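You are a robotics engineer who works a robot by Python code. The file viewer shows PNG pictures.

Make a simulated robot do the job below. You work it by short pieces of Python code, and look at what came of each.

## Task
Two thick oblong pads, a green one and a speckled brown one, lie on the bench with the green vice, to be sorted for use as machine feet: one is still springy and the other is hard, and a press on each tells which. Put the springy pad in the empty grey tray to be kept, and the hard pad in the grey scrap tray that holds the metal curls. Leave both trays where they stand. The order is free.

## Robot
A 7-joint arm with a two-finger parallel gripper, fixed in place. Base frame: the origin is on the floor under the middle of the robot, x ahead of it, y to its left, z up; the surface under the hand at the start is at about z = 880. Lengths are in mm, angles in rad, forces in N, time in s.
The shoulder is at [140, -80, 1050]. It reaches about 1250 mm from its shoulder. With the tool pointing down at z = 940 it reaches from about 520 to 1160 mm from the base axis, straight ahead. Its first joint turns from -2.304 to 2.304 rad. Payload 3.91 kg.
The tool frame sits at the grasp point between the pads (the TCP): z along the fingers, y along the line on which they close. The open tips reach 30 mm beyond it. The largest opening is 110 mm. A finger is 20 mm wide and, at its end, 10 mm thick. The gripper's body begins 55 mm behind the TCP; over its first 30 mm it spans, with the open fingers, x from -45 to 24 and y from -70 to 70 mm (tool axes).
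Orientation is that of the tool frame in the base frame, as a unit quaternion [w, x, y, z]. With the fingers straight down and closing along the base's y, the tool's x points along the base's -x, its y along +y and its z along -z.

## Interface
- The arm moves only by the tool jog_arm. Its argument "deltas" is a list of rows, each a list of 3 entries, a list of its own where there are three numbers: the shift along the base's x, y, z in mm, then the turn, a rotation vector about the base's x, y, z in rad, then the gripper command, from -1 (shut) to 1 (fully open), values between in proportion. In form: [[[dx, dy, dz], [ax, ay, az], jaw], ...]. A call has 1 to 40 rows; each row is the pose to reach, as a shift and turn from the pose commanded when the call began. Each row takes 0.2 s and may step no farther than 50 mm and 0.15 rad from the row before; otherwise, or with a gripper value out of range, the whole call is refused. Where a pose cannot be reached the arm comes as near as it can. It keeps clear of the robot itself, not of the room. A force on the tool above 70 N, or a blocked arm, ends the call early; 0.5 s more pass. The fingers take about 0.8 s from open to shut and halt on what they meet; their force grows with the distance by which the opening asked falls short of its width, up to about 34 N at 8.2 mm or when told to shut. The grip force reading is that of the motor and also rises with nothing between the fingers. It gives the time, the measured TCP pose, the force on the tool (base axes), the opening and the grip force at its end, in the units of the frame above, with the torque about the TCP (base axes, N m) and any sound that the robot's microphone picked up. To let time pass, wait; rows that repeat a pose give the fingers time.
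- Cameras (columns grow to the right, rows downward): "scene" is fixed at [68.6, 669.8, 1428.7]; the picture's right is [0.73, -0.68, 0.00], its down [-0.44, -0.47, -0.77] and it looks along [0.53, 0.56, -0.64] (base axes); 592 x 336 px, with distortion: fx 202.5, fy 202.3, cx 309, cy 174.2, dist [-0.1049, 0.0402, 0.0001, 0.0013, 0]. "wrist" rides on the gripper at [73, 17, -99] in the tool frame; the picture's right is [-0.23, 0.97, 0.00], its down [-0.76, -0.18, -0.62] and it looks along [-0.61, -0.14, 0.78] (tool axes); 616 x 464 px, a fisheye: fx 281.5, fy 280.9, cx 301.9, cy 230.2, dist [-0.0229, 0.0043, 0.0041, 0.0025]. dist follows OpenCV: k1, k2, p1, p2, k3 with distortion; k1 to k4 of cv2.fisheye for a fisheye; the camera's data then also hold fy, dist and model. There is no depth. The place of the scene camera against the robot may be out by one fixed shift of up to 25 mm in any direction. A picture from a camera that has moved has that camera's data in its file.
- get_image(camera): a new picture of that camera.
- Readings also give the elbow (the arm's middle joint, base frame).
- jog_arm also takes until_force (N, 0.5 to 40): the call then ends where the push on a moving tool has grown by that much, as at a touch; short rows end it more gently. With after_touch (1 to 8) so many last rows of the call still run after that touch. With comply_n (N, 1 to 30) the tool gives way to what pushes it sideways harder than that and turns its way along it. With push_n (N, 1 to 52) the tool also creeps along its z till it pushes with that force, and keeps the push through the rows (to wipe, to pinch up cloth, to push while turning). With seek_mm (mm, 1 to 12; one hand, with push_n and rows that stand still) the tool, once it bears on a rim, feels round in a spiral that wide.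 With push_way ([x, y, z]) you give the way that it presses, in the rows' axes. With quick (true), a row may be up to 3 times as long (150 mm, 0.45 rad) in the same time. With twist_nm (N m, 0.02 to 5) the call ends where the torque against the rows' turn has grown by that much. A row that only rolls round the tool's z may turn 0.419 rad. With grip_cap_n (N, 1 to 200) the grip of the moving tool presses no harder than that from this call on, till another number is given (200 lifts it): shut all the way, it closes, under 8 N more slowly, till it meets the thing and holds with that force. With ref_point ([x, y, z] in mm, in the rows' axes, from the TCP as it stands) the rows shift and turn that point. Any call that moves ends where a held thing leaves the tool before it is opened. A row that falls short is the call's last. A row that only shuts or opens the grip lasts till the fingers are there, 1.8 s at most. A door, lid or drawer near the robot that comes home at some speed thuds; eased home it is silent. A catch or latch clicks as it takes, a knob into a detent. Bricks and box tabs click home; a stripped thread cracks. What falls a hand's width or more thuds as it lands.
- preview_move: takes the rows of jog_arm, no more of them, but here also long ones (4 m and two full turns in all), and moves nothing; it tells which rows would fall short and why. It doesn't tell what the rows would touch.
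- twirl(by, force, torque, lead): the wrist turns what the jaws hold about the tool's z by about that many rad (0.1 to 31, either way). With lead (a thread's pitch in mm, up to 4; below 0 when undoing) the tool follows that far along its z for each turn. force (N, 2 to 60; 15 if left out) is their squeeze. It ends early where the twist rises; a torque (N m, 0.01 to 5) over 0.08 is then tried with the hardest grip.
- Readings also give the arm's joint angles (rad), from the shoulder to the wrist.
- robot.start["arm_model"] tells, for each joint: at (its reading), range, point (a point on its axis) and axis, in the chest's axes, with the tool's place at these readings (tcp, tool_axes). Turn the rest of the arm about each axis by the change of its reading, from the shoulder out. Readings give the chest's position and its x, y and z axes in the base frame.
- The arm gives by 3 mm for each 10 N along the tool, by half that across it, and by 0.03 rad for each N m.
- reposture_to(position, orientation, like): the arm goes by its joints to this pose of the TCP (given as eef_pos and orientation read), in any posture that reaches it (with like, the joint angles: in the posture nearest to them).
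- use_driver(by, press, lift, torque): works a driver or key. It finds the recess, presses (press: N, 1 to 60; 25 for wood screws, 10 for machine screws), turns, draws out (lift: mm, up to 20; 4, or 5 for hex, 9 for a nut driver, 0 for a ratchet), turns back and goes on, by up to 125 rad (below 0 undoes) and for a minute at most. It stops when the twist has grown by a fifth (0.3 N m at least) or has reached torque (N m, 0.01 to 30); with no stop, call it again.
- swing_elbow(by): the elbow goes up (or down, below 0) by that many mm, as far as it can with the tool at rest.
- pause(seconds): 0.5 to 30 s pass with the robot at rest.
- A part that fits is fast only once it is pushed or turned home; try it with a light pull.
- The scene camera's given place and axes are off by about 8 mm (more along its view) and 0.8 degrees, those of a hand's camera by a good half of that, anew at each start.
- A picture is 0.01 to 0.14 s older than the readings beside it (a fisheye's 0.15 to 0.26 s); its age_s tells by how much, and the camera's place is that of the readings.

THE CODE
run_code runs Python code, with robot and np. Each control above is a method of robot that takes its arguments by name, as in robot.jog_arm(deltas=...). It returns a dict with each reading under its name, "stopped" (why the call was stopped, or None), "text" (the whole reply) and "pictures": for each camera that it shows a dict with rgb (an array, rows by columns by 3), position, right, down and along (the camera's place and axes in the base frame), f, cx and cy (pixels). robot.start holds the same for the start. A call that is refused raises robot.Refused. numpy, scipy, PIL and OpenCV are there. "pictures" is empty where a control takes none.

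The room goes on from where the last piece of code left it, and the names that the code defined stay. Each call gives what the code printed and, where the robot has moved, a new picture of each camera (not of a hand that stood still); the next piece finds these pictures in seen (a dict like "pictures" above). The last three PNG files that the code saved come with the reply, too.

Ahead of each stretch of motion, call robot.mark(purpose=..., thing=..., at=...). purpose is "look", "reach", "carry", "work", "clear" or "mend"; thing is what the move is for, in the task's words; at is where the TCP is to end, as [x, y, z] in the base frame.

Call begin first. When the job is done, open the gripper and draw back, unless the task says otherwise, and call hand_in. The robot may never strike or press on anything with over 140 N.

Request:
begin()

```text
The code runs in /workdir/runs/start0.
clock: 0.0
eef_pos: [397.3, 472.7, 1103.0]
orientation: [0.0, 0.0, 1.0, -0.001]
wrist_force: [-0.5, 0.1, -0.2]
ft_torque: [-0.01, 0.0, -0.05]
opening: 110.1
grip_force: 0.2
joint angles: [-1.162, 0.25, -0.031, 1.944, 0.01, 0.948, 1.124]
elbow: [213.8, 83.8, 1563.5]
chest position: [139.7, -0.8, 1049.3]
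chest axes: [[1.0, 0.0004, 0.0], [-0.0004, 1.0, 0.0], [0.0, 0.0, 1.0]]
at 0 s; pictures: scene, wrist
```

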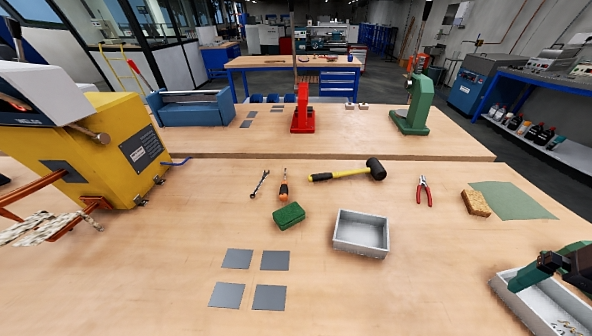

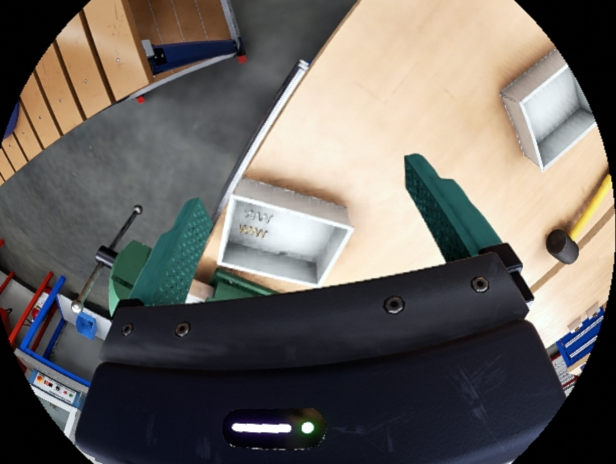

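```python
import cv2, json
from PIL import Image
st=robot.start
print(st.keys())
for k,v in st['pictures'].items():
    print(k,{a:b for a,b in v.items() if a!='rgb'})
print(st['arm_model'])
def big(rgb,name,s=3,box=None):
    im=Image.fromarray(rgb)
    if box: im=im.crop(box)
    im=im.resize((int(im.width*s),int(im.height*s)),Image.LANCZOS); im.save(name)
big(st['pictures']['scene']['rgb'],'a.png',3)
big(st['pictures']['wrist']['rgb'],'b.png',2.5)
```

```text
dict_keys(['stopped', 'text', 'clock', 'eef_pos', 'orientation', 'wrist_force', 'ft_torque', 'opening', 'grip_force', 'joint angles', 'elbow', 'chest position', 'chest axes', 'pictures', 'arm_model'])
scene {'position': array([  68.6,  669.8, 1428.7]), 'right': array([ 0.7291, -0.6844,  0.    ]), 'down': array([-0.439 , -0.4677, -0.7671]), 'along': array([ 0.525 ,  0.5593, -0.6415]), 'f': 202.5, 'cx': 309.0, 'cy': 174.2, 'fy': 202.3, 'dist': array([-1.049e-01,  4.020e-02,  1.000e-04,  1.300e-03,  0.000e+00]), 'model': 'radial', 'age_s': 0.076}
wrist {'position': array([ 322.4,  489.5, 1201.9]), 'right': array([ 2.279e-01,  9.737e-01, -2.000e-04]), 'down': array([ 0.7614, -0.1781,  0.6233]), 'along': array([ 0.6069, -0.1422, -0.7819]), 'f': 281.5, 'cx': 301.9, 'cy': 230.2, 'fy': 280.9, 'dist': array([-0.0229,  0.0043,  0.0041,  0.0025]), 'model': 'fisheye', 'age_s': 0.217}
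{'at': [-1.16221, 0.25028, -0.03229, 1.9436, 0.00995, 0.94789, 1.12469], 'range': [[-2.25147, 2.25147], [-1.46608, 2.05949], [-2.56563, 2.56563], [0.03491, 2.56563], [-2.86234, 2.86234], [-2.00713, 2.00713], [-3.00197, 3.00197]], 'point': [[0.0, -80.0, -169.8], [0.0, -80.0, 0.2], [15.9, -43.1, 157.4], [71.6, 81.9, 513.1], [138.4, 222.6, 456.1], [257.2, 471.4, 258.1], [257.2, 471.4, 188.1]], 'axis': [[0.0, 0.0, -1.0], [-0.9177, 0.3974, 0.0], [0.0984, 0.2273, 0.9688], [-0.9048, 0.4259, -0.008], [0.3501, 0.7328, -0.5834], [-0.9023, 0.4311, 0.0], [0.0, 0.0, -1.0]], 'slides': [False, False, False, False, False, False, False], 'tcp': [257.2, 471.4, 53.1], 'tool_axes': [[-1.0, -0.0004, 0.0], [-0.0004, 1.0, 0.0], [0.0, 0.0, -1.0]]}
at 0 s; pictures: a.png, b.png
```

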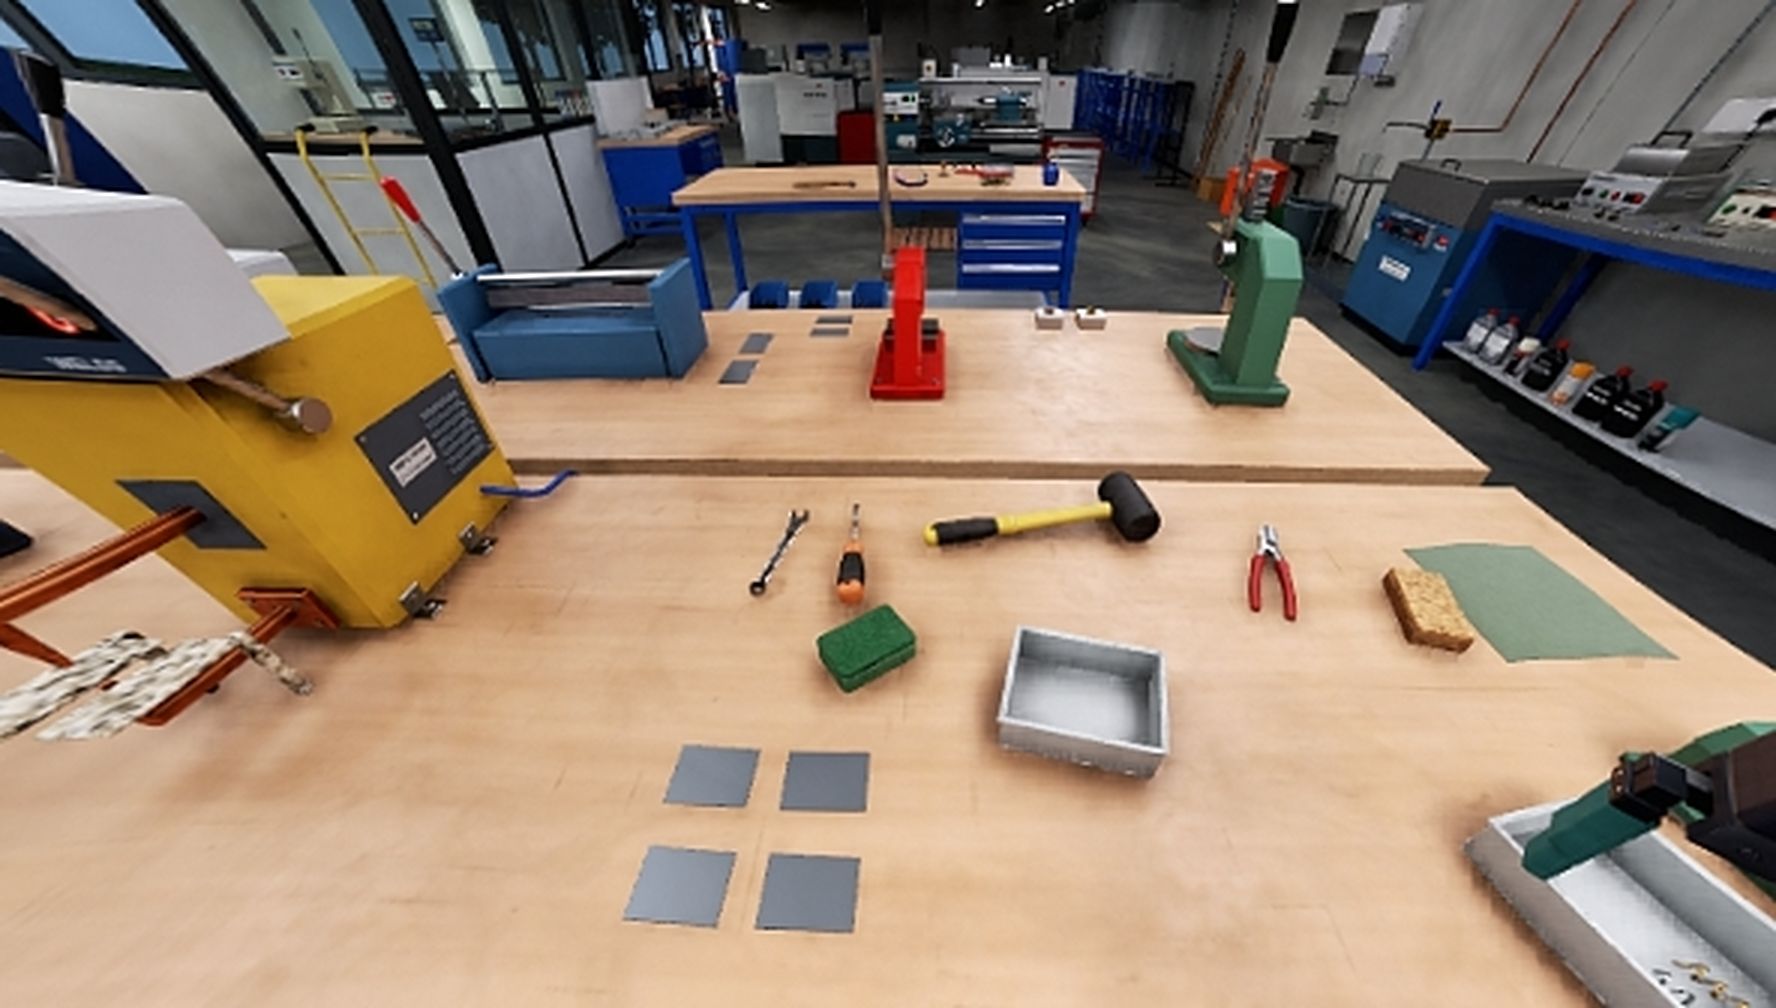

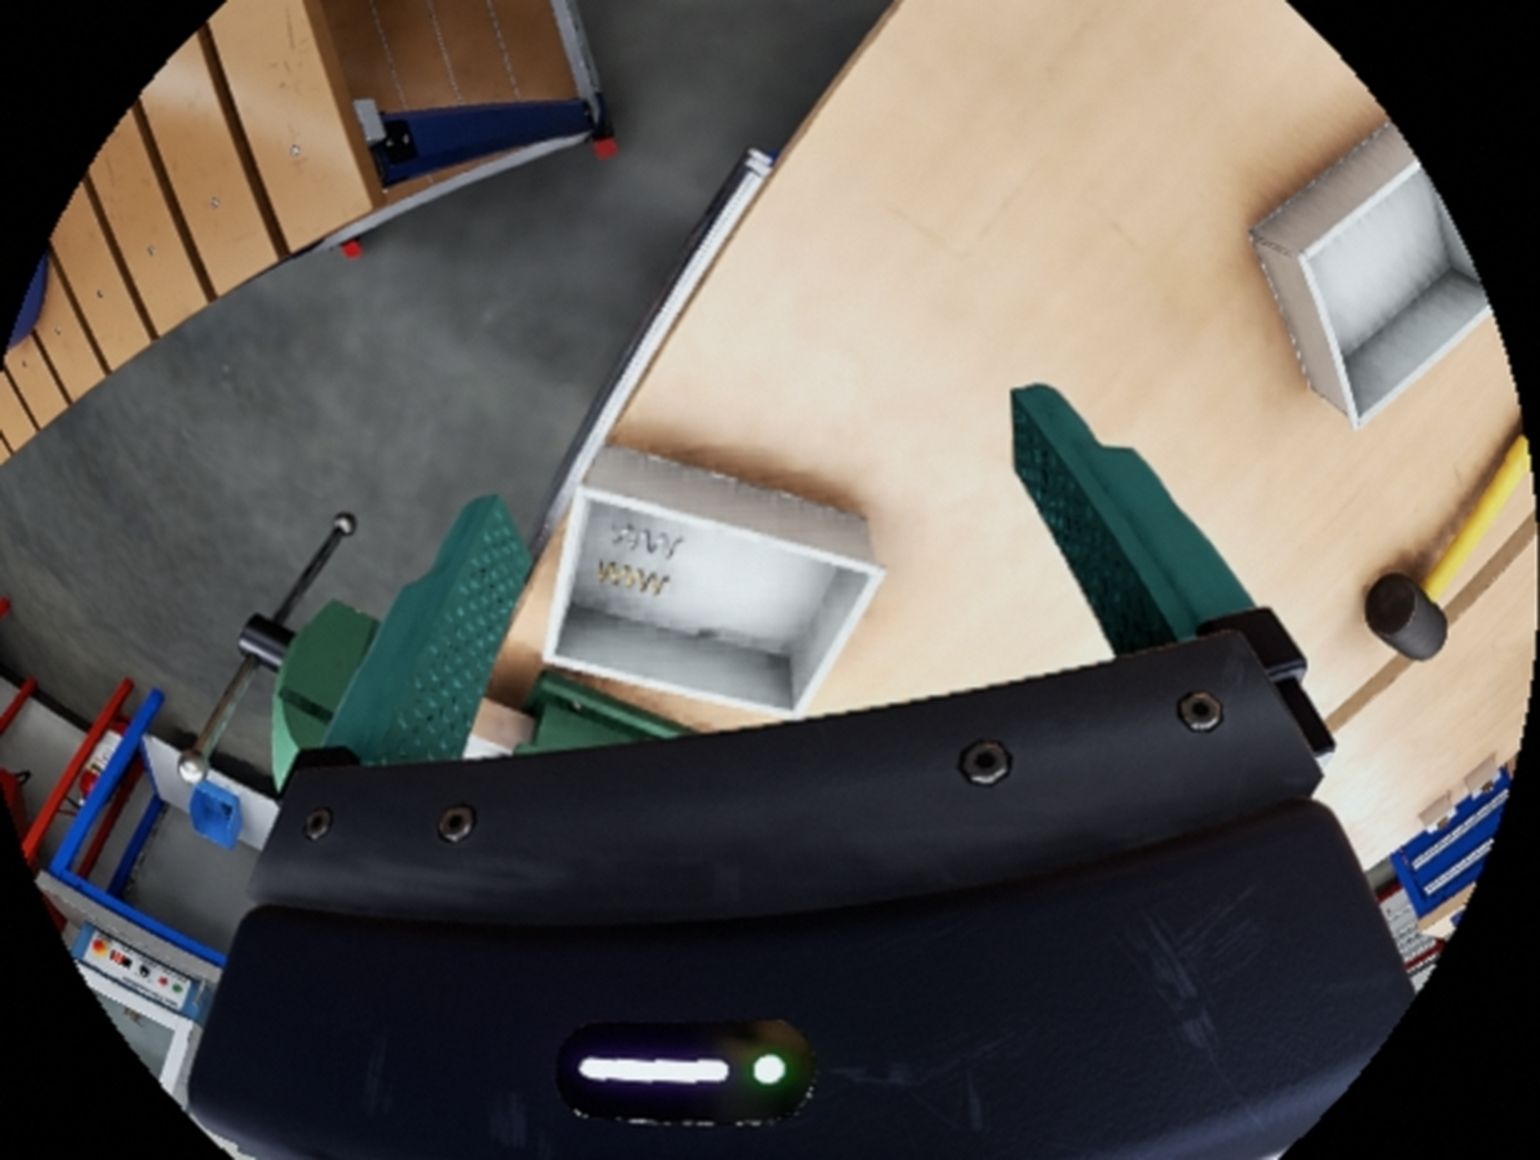

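```python
def ray(c,u,v):
    K=np.array([[c['f'],0,c['cx']],[0,c['fy'],c['cy']],[0,0,1.]])
    p=np.array([[[u,v]]],float)
    if c['model']=='fisheye':
        xd=(u-c['cx'])/c['f']; yd=(v-c['cy'])/c['fy']; td=np.hypot(xd,yd); k=c['dist']; t=td
        for i in range(30): t=td/(1+k[0]*t**2+k[1]*t**4+k[2]*t**6+k[3]*t**8)
        d=np.array([np.sin(t)*xd/td,np.sin(t)*yd/td,np.cos(t)])
    else:
        q=cv2.undistortPointsIter(p,K,np.array(c['dist']),None,None,(3,100,1e-9))[0,0]; d=np.array([q[0],q[1],1])
    w=d[0]*c['right']+d[1]*c['down']+d[2]*c['along']
    return w/np.linalg.norm(w)
def bp(c,u,v,z):
    w=ray(c,u,v); return c['position']+w*(z-c['position'][2])/w[2]
def proj(c,P):
    P=np.atleast_2d(np.array(P,float))-c['position']
    X=np.stack([P@c['right'],P@c['down'],P@c['along']],1)
    if c['model']=='fisheye':
        r=np.hypot(X[:,0],X[:,1]); t=np.arctan2(r,X[:,2]); k=c['dist']
        td=t*(1+k[0]*t**2+k[1]*t**4+k[2]*t**6+k[3]*t**8)
        return np.stack([c['f']*td*X[:,0]/r+c['cx'],c['fy']*td*X[:,1]/r+c['cy']],1)
    K=np.array([[c['f'],0,c['cx']],[0,c['fy'],c['cy']],[0,0,1.]])
    return cv2.projectPoints(X,np.zeros(3),np.zeros(3),K,np.array(c['dist']))[0][:,0]
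S0=st['pictures']['scene']; W0=st['pictures']['wrist']
ims=[robot.get_image(camera='scene')['pictures']['scene']['rgb'].astype(float) for i in range(6)]
Sm=np.mean(ims,0).astype(np.uint8)
big(Sm,'a.png',10,(260,185,410,270))
big(Sm,'b.png',10,(440,165,570,240))
big(Sm,'c.png',10,(472,226,592,336))
np.set_printoptions(precision=1,suppress=True)
```

```text
at 0 s; pictures: a.png, b.png, c.png
```

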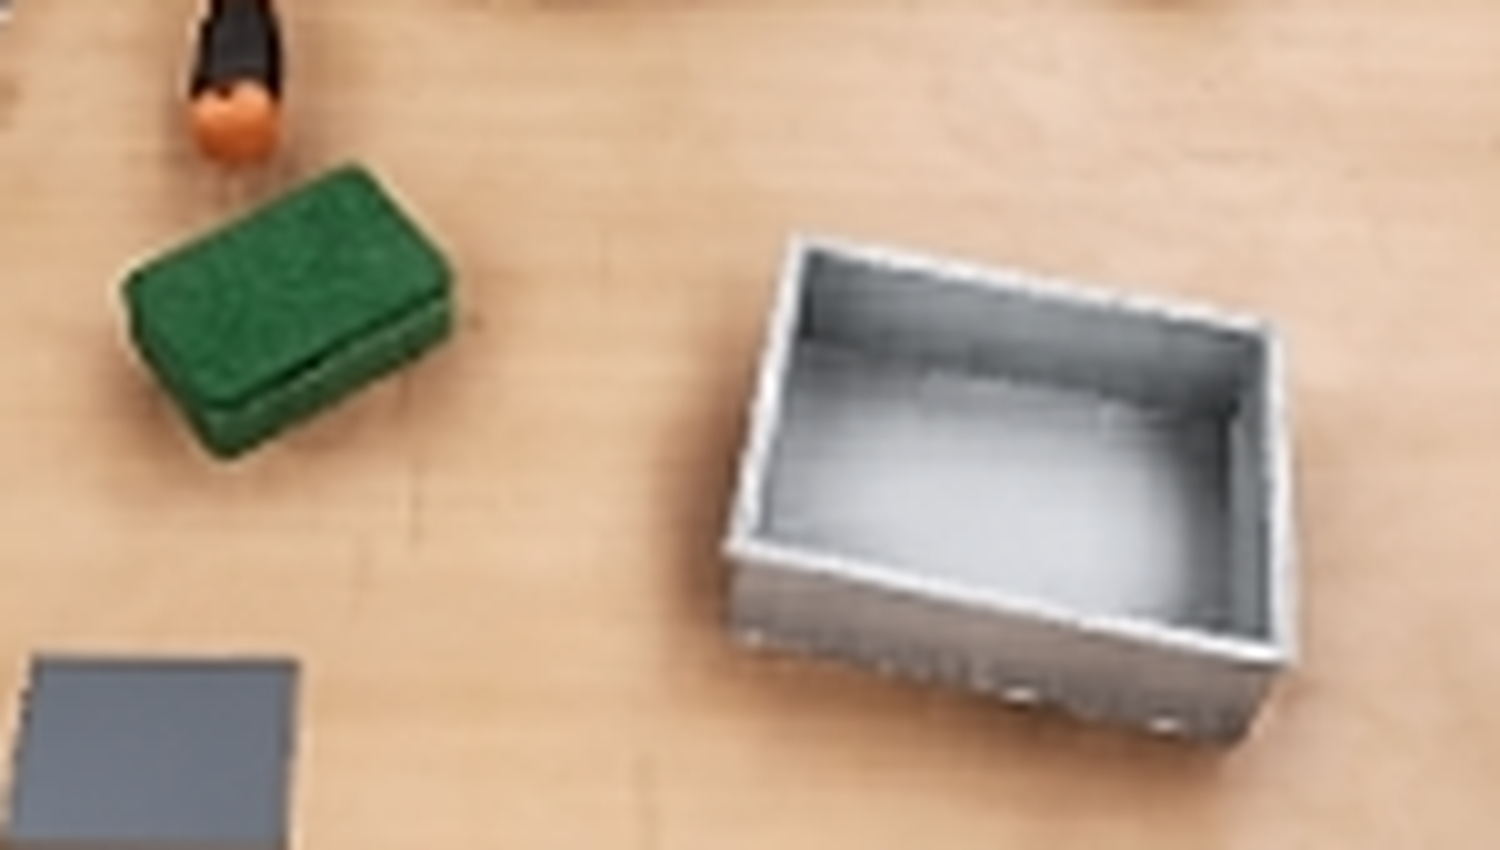

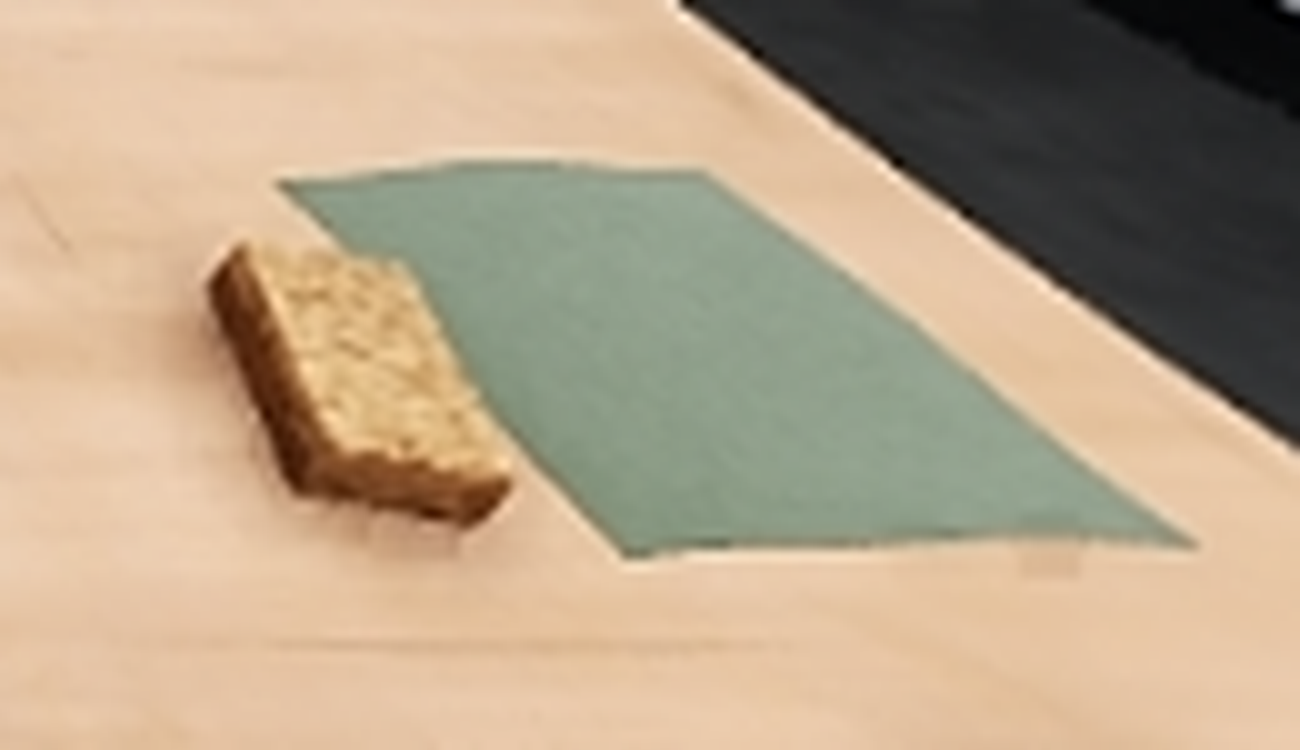

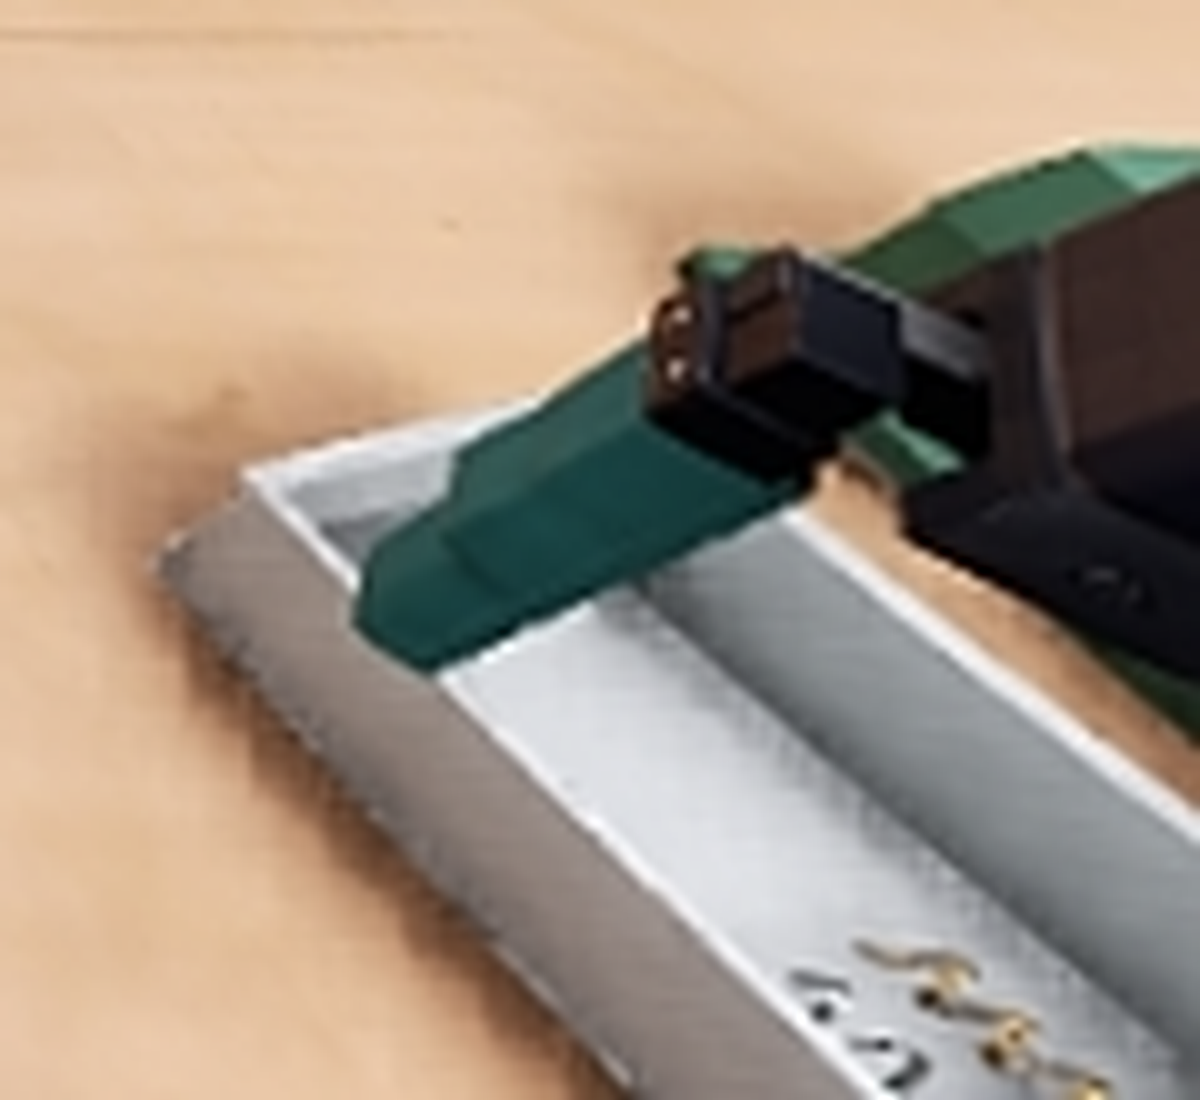

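```python
def px(box,s,x,y): return (box[0]+x/s-0.5, box[1]+y/s-0.5)
A=(260,185);B=(440,165);C=(472,226)
def show(c,box,s,pts,z):
    P=np.array([bp(c,*px(box,s,*p),z) for p in pts]); print(P.tolist() and np.round(P,0).tolist(),'ctr',P.mean(0))
    for i in range(len(P)):
        d=P[(i+1)%len(P)]-P[i]; print('   len %.1f ang %.1f'%(np.linalg.norm(d),np.degrees(np.arctan2(d[1],d[0]))),end='')
    print()
    return P
def height(c,top,bot,z=880):
    b=bp(c,*bot,z); best=min((np.linalg.norm(proj(c,b+[0,0,h])[0]-top),h) for h in np.arange(0,150,.5)); return b,best
print('green',height(S0,px(A,10,215,410),px(A,10,225,462)))
print('brown',height(S0,px(B,10,335,450),px(B,10,297,493)),height(S0,px(B,10,514,480),px(B,10,470,527)))
print('tray',height(S0,px(A,10,1295,662),px(A,10,1237,748)),height(S0,px(A,10,725,550),px(A,10,730,640)))
print('scrap',height(S0,px(C,10,243,470),px(C,10,155,570)))
print('green');show(S0,A,10,[(115,283),(355,155),(463,280),(210,415)],910)
print('brown');show(S0,B,10,[(243,240),(405,262),(516,482),(335,450)],910)
print('tray');show(S0,A,10,[(793,233),(1283,322),(1297,664),(723,552)],935)
print('scrap');show(W0,(0,0),2.5,[(578,484),(886,570),(800,718),(543,657)],935)
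print('tray w');show(W0,(0,0),2.5,[(1299,258),(1357,428)],935)
show(W0,(0,0),2.5,[(1250,238),(1310,385)],880)
show(W0,(0,0),2.5,[(608,443),(866,518)],880)
show(S0,C,10,[(243,470)],935)
```

```text
green (array([ 262.3, 1002.1,  880. ]), (np.float64(0.180155150911524), np.float64(28.0)))
brown (array([783.8, 595.3, 880. ]), (np.float64(0.27521033750223506), np.float64(24.5))) (array([812.5, 546.1, 880. ]), (np.float64(0.07133469562632654), np.float64(26.0)))
tray (array([412.1, 725.4, 880. ]), (np.float64(1.2076647141210837), np.float64(51.5))) (array([333.1, 850. , 880. ]), (np.float64(1.8577597521825144), np.float64(47.5)))
scrap (array([555. , 491.5, 880. ]), (np.float64(3.448601832164884), np.float64(45.0)))
green
[[268.0, 1063.0, 910.0], [362.0, 1053.0, 910.0], [352.0, 987.0, 910.0], [259.0, 1001.0, 910.0]] ctr [ 310.1 1026.1  910. ]
   len 95.0 ang -6.1   len 67.3 ang -98.6   len 94.1 ang 171.6   len 63.4 ang 82.1
brown
[[869.0, 651.0, 910.0], [903.0, 602.0, 910.0], [806.0, 546.0, 910.0], [776.0, 595.0, 910.0]] ctr [838.6 598.6 910. ]
   len 59.9 ang -55.4   len 111.7 ang -150.0   len 57.8 ang 121.7   len 108.6 ang 31.0
tray
[[428.0, 914.0, 935.0], [510.0, 785.0, 935.0], [410.0, 721.0, 935.0], [325.0, 851.0, 935.0]] ctr [418.1 817.8 935. ]
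   len 152.7 ang -57.4   len 118.3 ang -147.4   len 155.1 ang 123.1   len 119.8 ang 31.4
scrap
[[459.0, 375.0, 935.0], [540.0, 504.0, 935.0], [639.0, 442.0, 935.0], [558.0, 312.0, 935.0]] ctr [549.1 408.2 935. ]
   len 151.8 ang 57.9   len 117.0 ang -31.8   len 152.7 ang -122.0   len 117.3 ang 147.7
tray w
[[404.0, 725.0, 935.0], [503.0, 787.0, 935.0]] ctr [453.6 756.  935. ]
   len 116.5 ang 32.5   len 116.5 ang -147.5
[[409.0, 735.0, 880.0], [503.0, 794.0, 880.0]] ctr [456.4 764.6 880. ]
   len 110.6 ang 32.0   len 110.6 ang -148.0
[[468.0, 376.0, 880.0], [546.0, 500.0, 880.0]] ctr [506.6 438.  880. ]
   len 146.0 ang 57.8   len 146.0 ang -122.2
[[550.0, 500.0, 935.0]] ctr [550.4 499.7 935. ]
   len 0.0 ang 0.0
at 0 s; pictures: none, as the robot has not moved
```

```python
from scipy.spatial.transform import Rotation as Ro, Slerp
from scipy.interpolate import BSpline
def qR(q): return Ro.from_quat([q[1],q[2],q[3],q[0]])
Rdown=Ro.from_matrix(np.diag([-1,1,-1.]))
def ori(yaw,tilt=0):
    # yaw about z (deg); tilt: fingers lean outward along the yaw direction
    return Ro.from_euler('z',yaw,degrees=True)*Ro.from_euler('y',-tilt,degrees=True)*Rdown
last=st
def pose(): return np.array(last['eef_pos'],float), qR(last['orientation'])
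def jawv(mm): return float(np.clip(mm/55.-1,-1,1))
def prev(p,R):
    p0,R0=pose()
    return robot.preview_move(deltas=[[list(map(float,np.array(p)-p0)),(R*R0.inv()).as_rotvec().tolist(),1]])['text']
print(ori(83,28).apply([0,0,1])*100)
print('brown',prev([842,598,915],ori(30.5)), prev([842,598,1010],ori(30.5)))
for t in (0,15,20,25,30,35):
    R=ori(83,t); tip=np.array([310,1026,890.]); p=tip-R.apply([0,0,22])
    print(t,p,prev(p,R),'|',prev(p+[0,0,70],R))
print('tray',prev([415,820,920],ori(33)),prev([415,820,1020],ori(33)))
print('scrap',prev([552,407,920],ori(58)),prev([552,407,920],ori(-32)))
for n,u in dict(screwdr=(283.5,202),vicebase=(540,254),welder1=(130,209),welder2=(170,162),plier=(430,207),plier2=(419,204),mallet=(380,181),cloth=(502,221)).items(): print(n,bp(S0,*u,880))
```

```text
[  5.7  46.6 -88.3]
brown every row is in reach every row is in reach
0 [ 310. 1026.  912.] would fall short: row 1 (row 1: the arm is stretched; short by 87.0 mm and 0.209 rad; no clear posture reaches the last pose from here) | would fall short: row 1 (row 1: the arm is stretched; short by 93.0 mm and 0.227 rad; no clear posture reaches the last pose from here)
15 [ 309.3 1020.3  911.3] would fall short: row 1 (row 1: the arm is stretched; short by 21.0 mm and 0.052 rad; no clear posture reaches the last pose from here; it does with the tool turned by [0.524, -0.07, 0.0] rad about the base axes) | would fall short: row 1 (row 1: the arm is stretched; short by 28.0 mm and 0.07 rad; no clear posture reaches the last pose from here; it does with the tool turned by [0.524, -0.07, 0.0] rad about the base axes)
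20 [ 309.1 1018.5  910.7] every row is in reach | would fall short: row 1 (row 1: the arm is stretched; short by 4.0 mm and 0.0 rad; no clear posture reaches the last pose from here; it does with the tool turned by [0.524, -0.07, 0.0] rad about the base axes)
25 [ 308.9 1016.8  909.9] every row is in reach | every row is in reach
30 [ 308.7 1015.1  909.1] every row is in reach | every row is in reach
35 [ 308.5 1013.5  908. ] every row is in reach | every row is in reach
tray every row is in reach every row is in reach
scrap every row is in reach every row is in reach
screwdr [ 341.9 1096.6  880. ]
vicebase [765.9 404.1 880. ]
welder1 [-104. 1456.  880.]
welder2 [  94.3 1670.7  880. ]
plier [711.2 710.8 880. ]
plier2 [695.6 746.3 880. ]
mallet [700.3 917.  880. ]
cloth [833.1 503.4 880. ]
at 0 s; pictures: scene, wrist
```

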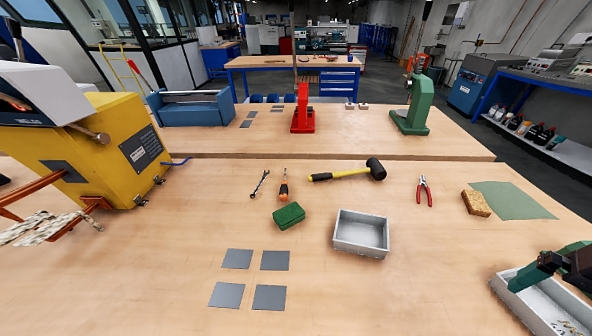

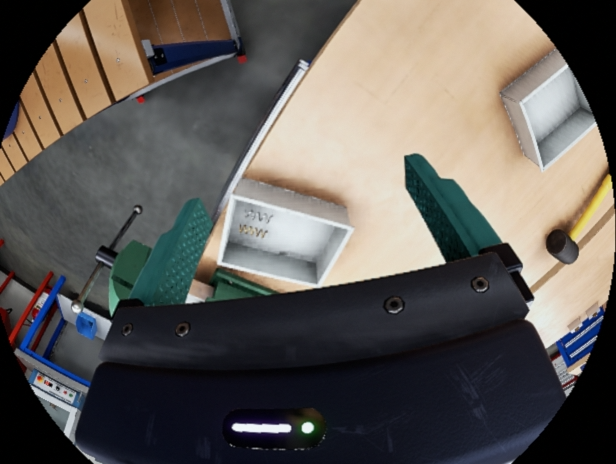

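```python
from math import comb
def bez(P,n=400):
    P=np.array(P,float); m=len(P)-1; t=np.linspace(0,1,n)[:,None]
    return sum(comb(m,i)*t**i*(1-t)**(m-i)*P[i] for i in range(m+1))
def sm(x): x=np.clip(x,0,1); return x*x*(3-2*x)
jaw_now=1.0
def plan(ctrl,R1,jaw1=None,rot=(0,1),jw=(0,1),vmax=42,wmax=0.12,nmin=3):
    p0,R0=pose(); Cv=bez([p0]+list(ctrl)); s=np.r_[0,np.cumsum(np.linalg.norm(np.diff(Cv,axis=0),axis=1))]; s/=s[-1]
    rv=(R1*R0.inv()).as_rotvec() if R1 is not None else np.zeros(3)
    j1=jaw_now if jaw1 is None else jaw1
    for n in range(nmin,41):
        k=np.arange(n); v=np.minimum(1,np.minimum(k+0.7,n-k-0.5)/3.0); u=np.cumsum(v)/v.sum()
        P=np.stack([np.interp(u,s,Cv[:,i]) for i in range(3)],1)-p0
        Q=sm((u-rot[0])/(rot[1]-rot[0]))[:,None]*rv
        if np.linalg.norm(np.diff(np.vstack([np.zeros(3),P]),axis=0),axis=1).max()<=vmax and np.linalg.norm(np.diff(np.vstack([np.zeros(3),Q]),axis=0),axis=1).max()<=wmax: break
    J=jaw_now+(j1-jaw_now)*np.clip((u-jw[0])/(jw[1]-jw[0]),0,1)
    return [[P[i].tolist(),Q[i].tolist(),float(np.clip(J[i],-1,1))] for i in range(n)]
def rep(r): print('t',r['clock'],'pos',r['eef_pos'],'F',r['wrist_force'],'T',r['ft_torque'],'open',r['opening'],'grip',r['grip_force'],'stop',r['stopped'])
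def run(rows,**k):
    global last,jaw_now
    last=robot.jog_arm(deltas=rows,**k); jaw_now=rows[-1][2]; rep(last); return last
tgt=[838,597,985]
rows=plan([[650,570,1110],[838,597,1090],tgt],ori(30.5),-1,rot=(0,.85),jw=(0.1,0.7))
print(len(rows),robot.preview_move(deltas=rows)['text'])
robot.mark(purpose='reach',thing='speckled brown pad',at=tgt)
r=run(rows); print(r['text'])
```

```text
15 every row is in reach
t 3.5 pos [837.0, 595.8, 984.5] F [0.6, -0.1, 0.0] T [0.0, 0.02, 0.03] open 0.0 grip 26.7 stop None
clock: 3.5
eef_pos: [837.0, 595.8, 984.5]
orientation: [0.0, -0.263, 0.965, 0.002]
wrist_force: [0.6, -0.1, 0.0]
ft_torque: [0.0, 0.02, 0.03]
opening: 0.0
grip_force: 26.7
joint angles: [-0.75, 1.011, 0.044, 0.871, -0.035, 1.257, 0.253]
elbow: [491.5, 249.0, 1299.7]
joints allow a turn about the tool's z of: [2.967, -3.491]
chest position: [139.8, -0.8, 1049.3]
chest axes: [[1.0, 0.0004, -0.0001], [-0.0004, 1.0, 0.0], [0.0001, 0.0, 1.0]]
at 4 s; pictures: scene, wrist
```

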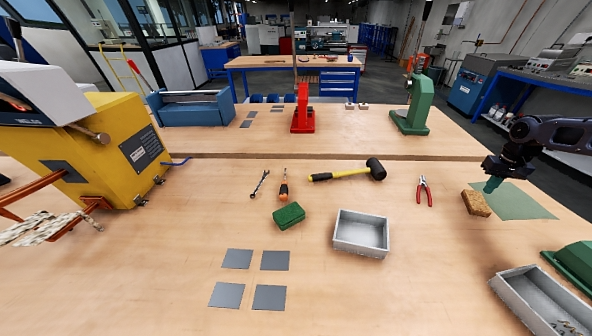

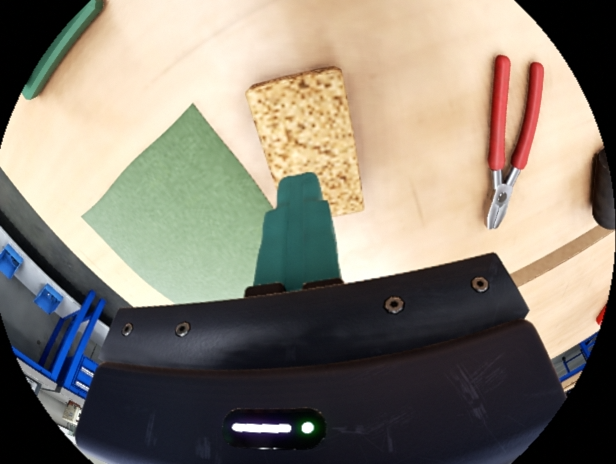

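```python
W1=seen['wrist']; S1=seen['scene']
big(W1['rgb'],'a.png',6,(220,45,400,235))
big(S1['rgb'],'b.png',6,(432,100,592,336))
print(W1['position'])
p,R=pose()
for z in (30,):
  for x in (10,-10):
    for y in (-10,10): print(x,y,(proj(W1,p+R.apply([x,y,z]))[0]+.5-[220,45])*6,(proj(S1,p+R.apply([x,y,z]))[0]+.5-[432,100])*6)
```

```text
[ 765.3  572.5 1082.9]
10 -10 [358.7 800.9] [341.2 568.3]
10 10 [587.4 753.3] [303.5 561.4]
-10 -10 [417.3 987.2] [328.2 544.8]
-10 10 [631.2 945.9] [291.4 538.2]
at 4 s; pictures: a.png, b.png
```

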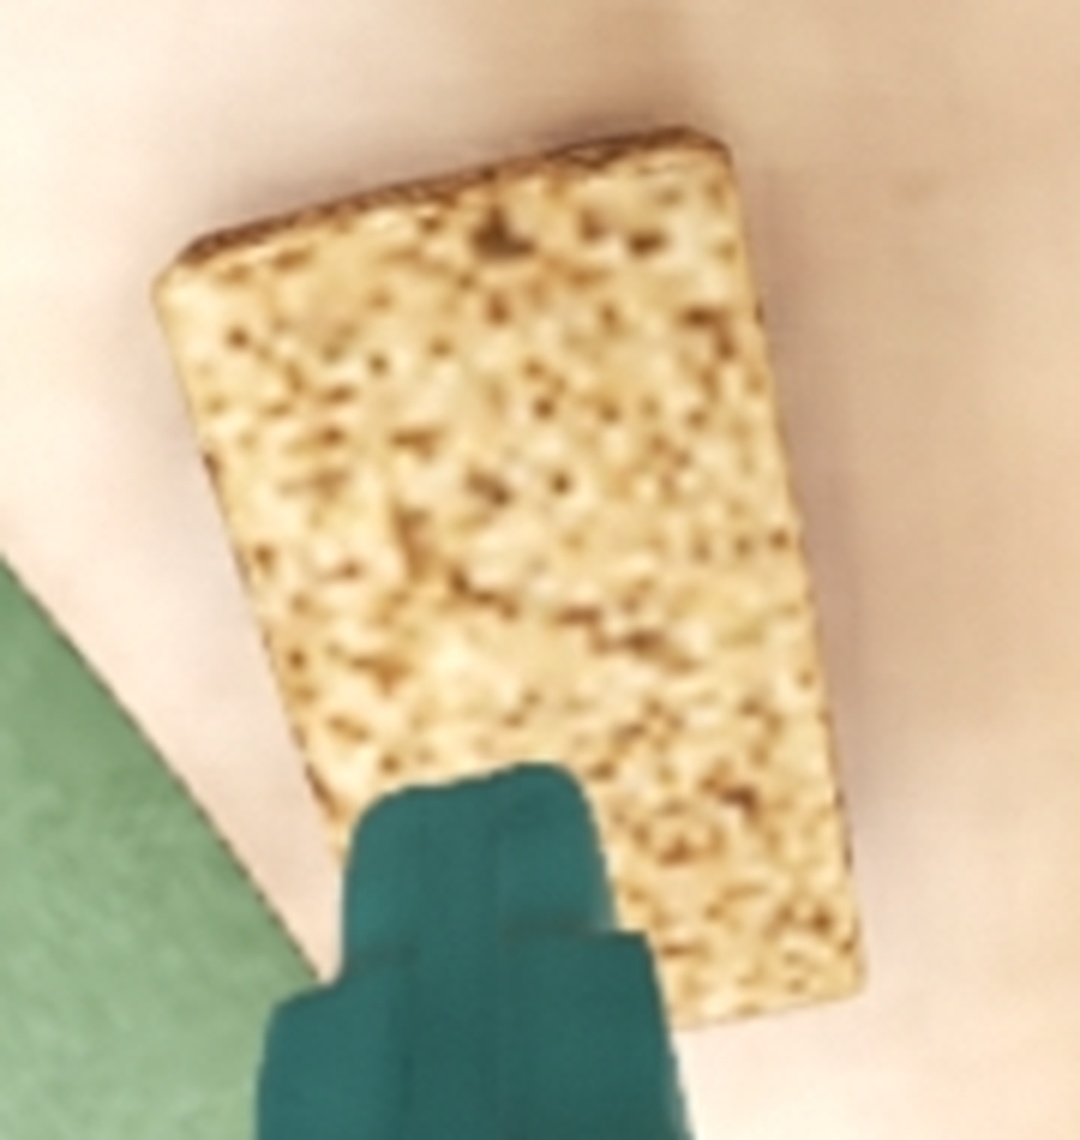

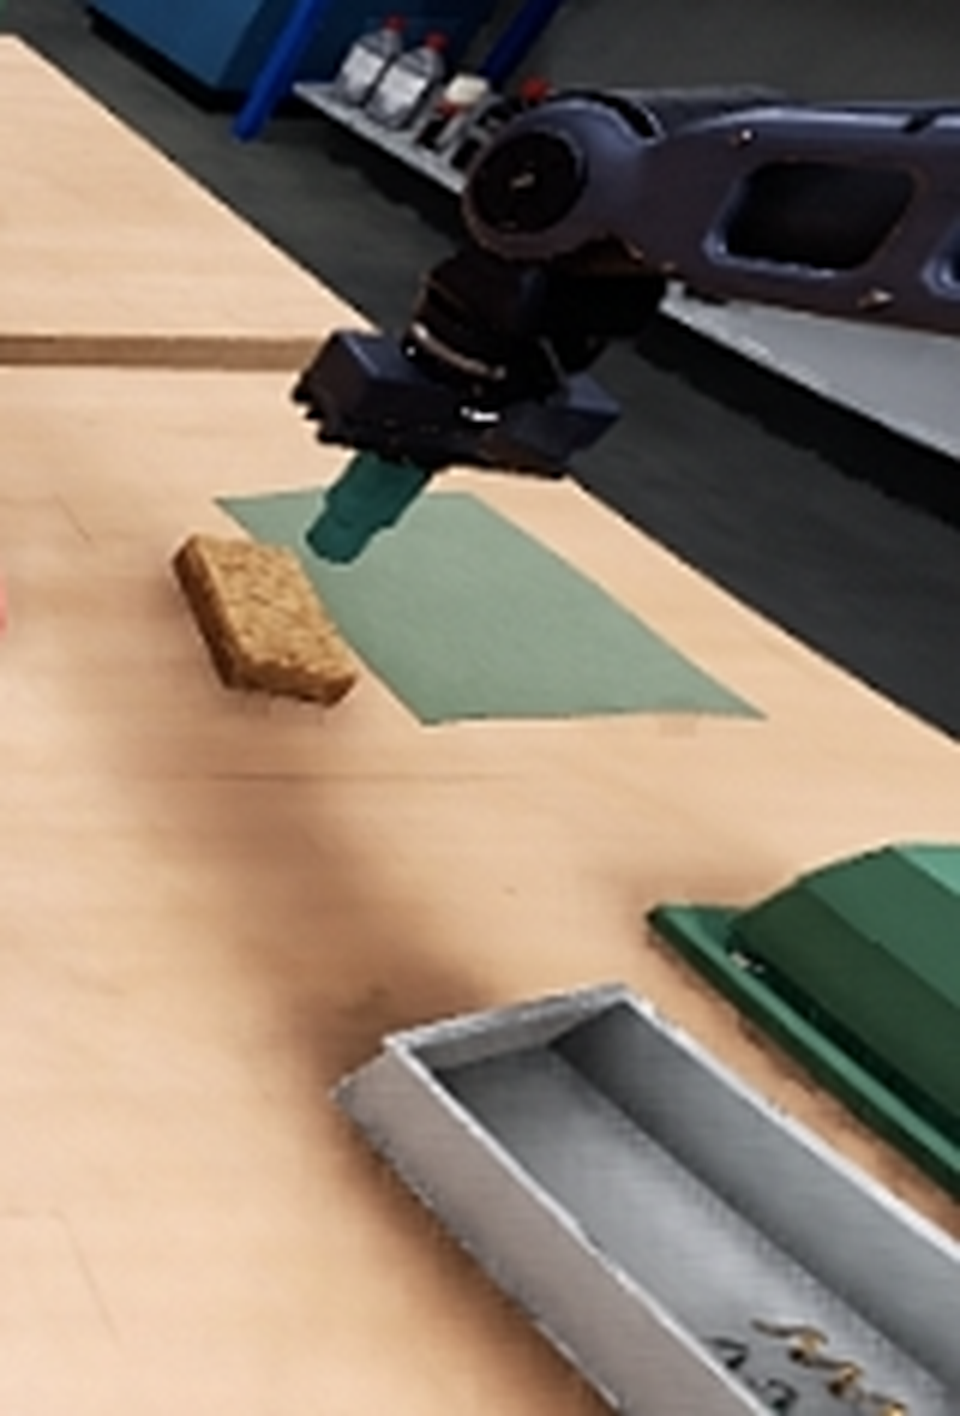

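```python
for z in (900,905,910):
    P=show(W1,(220,45),6,[(146,277),(730,138),(868,990)],z); print((P[0]+P[2])/2)
print(bp(W1,193,103,880),bp(S1,*px((432,100),6,422,724),880))
print(bp(W1,82,216,880),bp(S1,*px((432,100),6,768,716),880))
print(bp(W1,502,55,885),bp(S1,430,206.5,885))
```

```text
[[805.0, 547.0, 900.0], [773.0, 601.0, 900.0], [869.0, 658.0, 900.0]] ctr [815.8 602.1 900. ]
   len 63.6 ang 120.9   len 111.9 ang 30.4   len 128.3 ang -119.8
[837.4 602.4 900. ]
[[804.0, 548.0, 905.0], [773.0, 601.0, 905.0], [866.0, 656.0, 905.0]] ctr [814.5 601.3 905. ]
   len 61.9 ang 120.9   len 108.9 ang 30.4   len 124.8 ang -119.8
[835.4 601.6 905. ]
[[803.0, 548.0, 910.0], [772.0, 600.0, 910.0], [864.0, 653.0, 910.0]] ctr [813.1 600.5 910. ]
   len 60.1 ang 120.9   len 105.8 ang 30.4   len 121.3 ang -119.8
[833.4 600.8 910. ]
[827.1 507.6 880. ] [837.1 504.5 880. ]
[972.9 378.7 880. ] [988.9 371.9 880. ]
[703.5 716.9 885. ] [707.8 711.4 885. ]
at 4 s; pictures: none, as the robot has not moved
```

```python
robot.mark(purpose='reach',thing='speckled brown pad',at=[835,601,946])
run(plan([[835,601,946]],ori(30.5)))
robot.mark(purpose='work',thing='speckled brown pad',at=[835,601,930])
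def line(d,n,j): return [[(np.array(d,float)*(i+1)/n).tolist(),[0,0,0],j] for i in range(n)]
b1=run(line([0,0,-24],12,-1),until_force=3)
b2=run(line([0,0,-18],12,-1),until_force=12)
big(b1['pictures']['wrist']['rgb'],'a.png',3,(160,30,460,300));big(b2['pictures']['wrist']['rgb'],'b.png',3,(160,30,460,300))
```

```text
t 4.6 pos [835.6, 602.0, 947.6] F [0.3, -0.4, 0.1] T [0.01, -0.03, 0.01] open 0.0 grip 26.4 stop None
t 6.2 pos [834.9, 601.2, 941.1] F [0.4, -0.2, 1.3] T [-0.02, 0.07, -0.01] open 0.0 grip 26.8 stop stopped in row 6: the force on the tool changed by as much as was asked; the commanded pose now lies on the row's line, as far along as the tool got
t 8.0 pos [834.5, 601.5, 941.1] F [-0.8, -0.1, 1.5] T [0.0, 0.02, 0.0] open 0.0 grip 26.5 stop stopped in row 6: the force on the tool changed by as much as was asked; the commanded pose now lies on the row's line, as far along as the tool got
Traceback (most recent call last):
  File "code8", line 8, in <module>
    big(b1['pictures']['wrist']['rgb'],'a.png',3,(160,30,460,300));big(b2['pictures']['wrist']['rgb'],'b.png',3,(160,30,460,300))
        ~~~~~~~~~~~~~~^^^^^^^^^
KeyError: 'wrist'
at 8 s; pictures: scene, wrist
```

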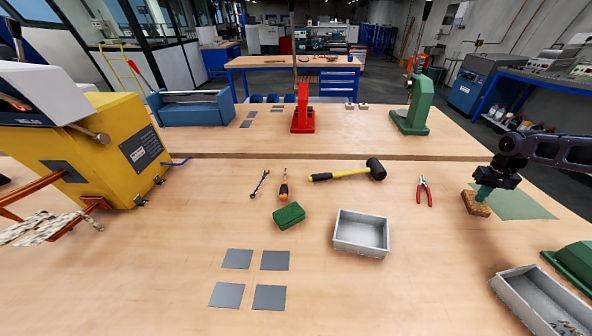

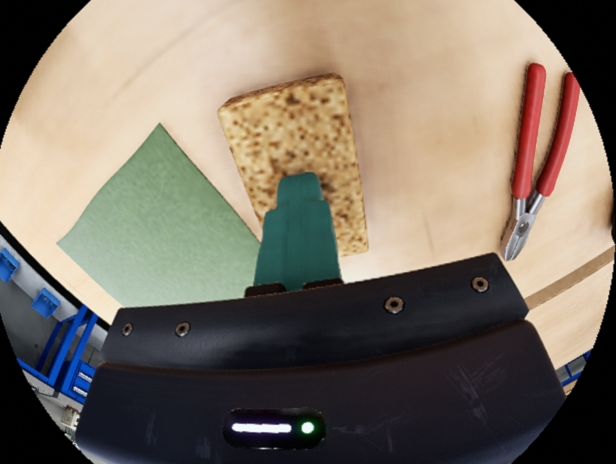

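```python
W2=seen['wrist']
print(b2['text'])
robot.mark(purpose='work',thing='speckled brown pad',at=[835,601,935])
b3=run(line([0,0,-6],3,-1)); print(b3['text'])
```

```text
clock: 8.0
eef_pos: [834.5, 601.5, 941.1]
orientation: [0.0, -0.263, 0.965, 0.002]
wrist_force: [-0.8, -0.1, 1.5]
ft_torque: [0.0, 0.02, 0.0]
opening: 0.0
grip_force: 26.5
joint angles: [-0.756, 1.049, 0.044, 0.887, -0.038, 1.204, 0.26]
elbow: [495.2, 258.2, 1279.8]
joints allow a turn about the tool's z of: [2.967, -3.491]
chest position: [139.7, -0.8, 1049.3]
chest axes: [[1.0, 0.0004, 0.0], [-0.0004, 1.0, 0.0], [0.0, 0.0, 1.0]]
stopped in row 6: the force on the tool changed by as much as was asked; the commanded pose now lies on the row's line, as far along as the tool got
t 8.7 pos [834.5, 601.5, 941.1] F [-1.4, -1.4, 12.2] T [-0.12, 0.06, -0.01] open 0.0 grip 26.0 stop None
clock: 8.7
eef_pos: [834.5, 601.5, 941.1]
orientation: [0.0, -0.263, 0.965, 0.002]
wrist_force: [-1.4, -1.4, 12.2]
ft_torque: [-0.12, 0.06, -0.01]
opening: 0.0
grip_force: 26.0
joint angles: [-0.756, 1.049, 0.044, 0.887, -0.038, 1.204, 0.26]
elbow: [495.2, 258.2, 1279.8]
joints allow a turn about the tool's z of: [2.967, -3.491]
chest position: [139.5, -1.0, 1049.3]
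chest axes: [[1.0, 0.0004, 0.0002], [-0.0004, 1.0, 0.0002], [-0.0002, -0.0002, 1.0]]
at 9 s; pictures: scene, wrist
```

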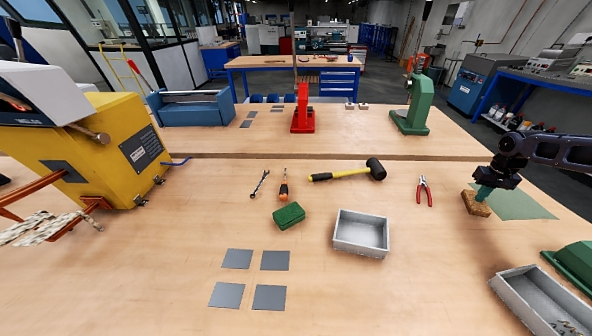

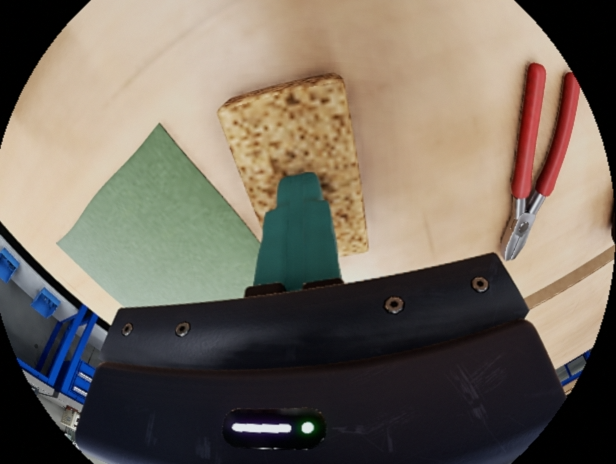

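```python
W3=seen['wrist']; S3=seen['scene']
def tri(obs):
    Am=np.zeros((3,3));b=np.zeros(3)
    for c,u in obs:
        d=ray(c,*u); M=np.eye(3)-np.outer(d,d); Am+=M; b+=M@c['position']
    X=np.linalg.solve(Am,b); return X,[round(float(np.linalg.norm(proj(c,X)[0]-u)),2) for c,u in obs]
g=lambda c:cv2.cvtColor(c['rgb'],cv2.COLOR_RGB2GRAY)
print('shift under load',cv2.phaseCorrelate(np.float32(g(W2)[20:170,100:560]),np.float32(g(W3)[20:170,100:560])))
def ortho(c,ctr,z,half=120,s=4):
    xs=np.arange(-half,half,1/s); X,Y=np.meshgrid(xs,-xs)
    P=np.stack([ctr[0]+X.ravel(),ctr[1]+Y.ravel(),np.full(X.size,z)],1); U=proj(c,P).astype(np.float32)
    return cv2.remap(c['rgb'],U[:,0].reshape(X.shape),U[:,1].reshape(X.shape),cv2.INTER_CUBIC)
def sweep(c1,c2,ctr,half,zs):
    out=[]
    for z in zs:
        a=ortho(c1,ctr,z,half,2).astype(float)[...,0]; b=ortho(c2,ctr,z,half,2).astype(float)[...,0]
        a=a-cv2.GaussianBlur(a,(0,0),6); b=b-cv2.GaussianBlur(b,(0,0),6)
        out.append(np.corrcoef(a.ravel(),b.ravel())[0,1])
    i=np.argmax(out); return zs[i],out[i]
print('cloth corner',sweep(W1,W2,(830,507),20,np.arange(865,900,1.)))
print('pad top',sweep(W1,W2,(803,583),13,np.arange(895,925,1.)))
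print('plier',sweep(W1,W2,(705,730),30,np.arange(865,910,1.)))
print('scrap corner',tri([(W0,px((0,0),2.5,886,570)),(S1,px((432,100),6,385,1038))]),tri([(W0,px((0,0),2.5,800,718)),(S1,px((432,100),6,622,982))]))
print('tray corner',tri([(W0,px((0,0),2.5,1299,258)),(S0,px(A,10,1297,664))]),tri([(W0,px((0,0),2.5,1357,428)),(S0,px(A,10,1283,322))]))
Image.fromarray(ortho(W2,(835,601),911,100,5)).save('a.png')
Image.fromarray(ortho(W0,(550,408),932,125,4)).save('b.png')
```

```text
shift under load ((-0.05282933271828938, 0.008041564843509263), 1.0126741913689508)
cloth corner (np.float64(871.0), np.float64(0.9763183943647644))
pad top (np.float64(895.0), np.float64(0.36494522953085057))
plier (np.float64(897.0), np.float64(0.3985338433861341))
scrap corner (array([533.7, 504. , 947.5]), [2.78, 1.37]) (array([635.1, 442.9, 944.4]), [3.13, 1.87])
tray corner (array([403.7, 720. , 941.7]), [1.31, 0.56]) (array([501.4, 782.9, 940.9]), [1.71, 0.76])
at 9 s; pictures: a.png, b.png
```

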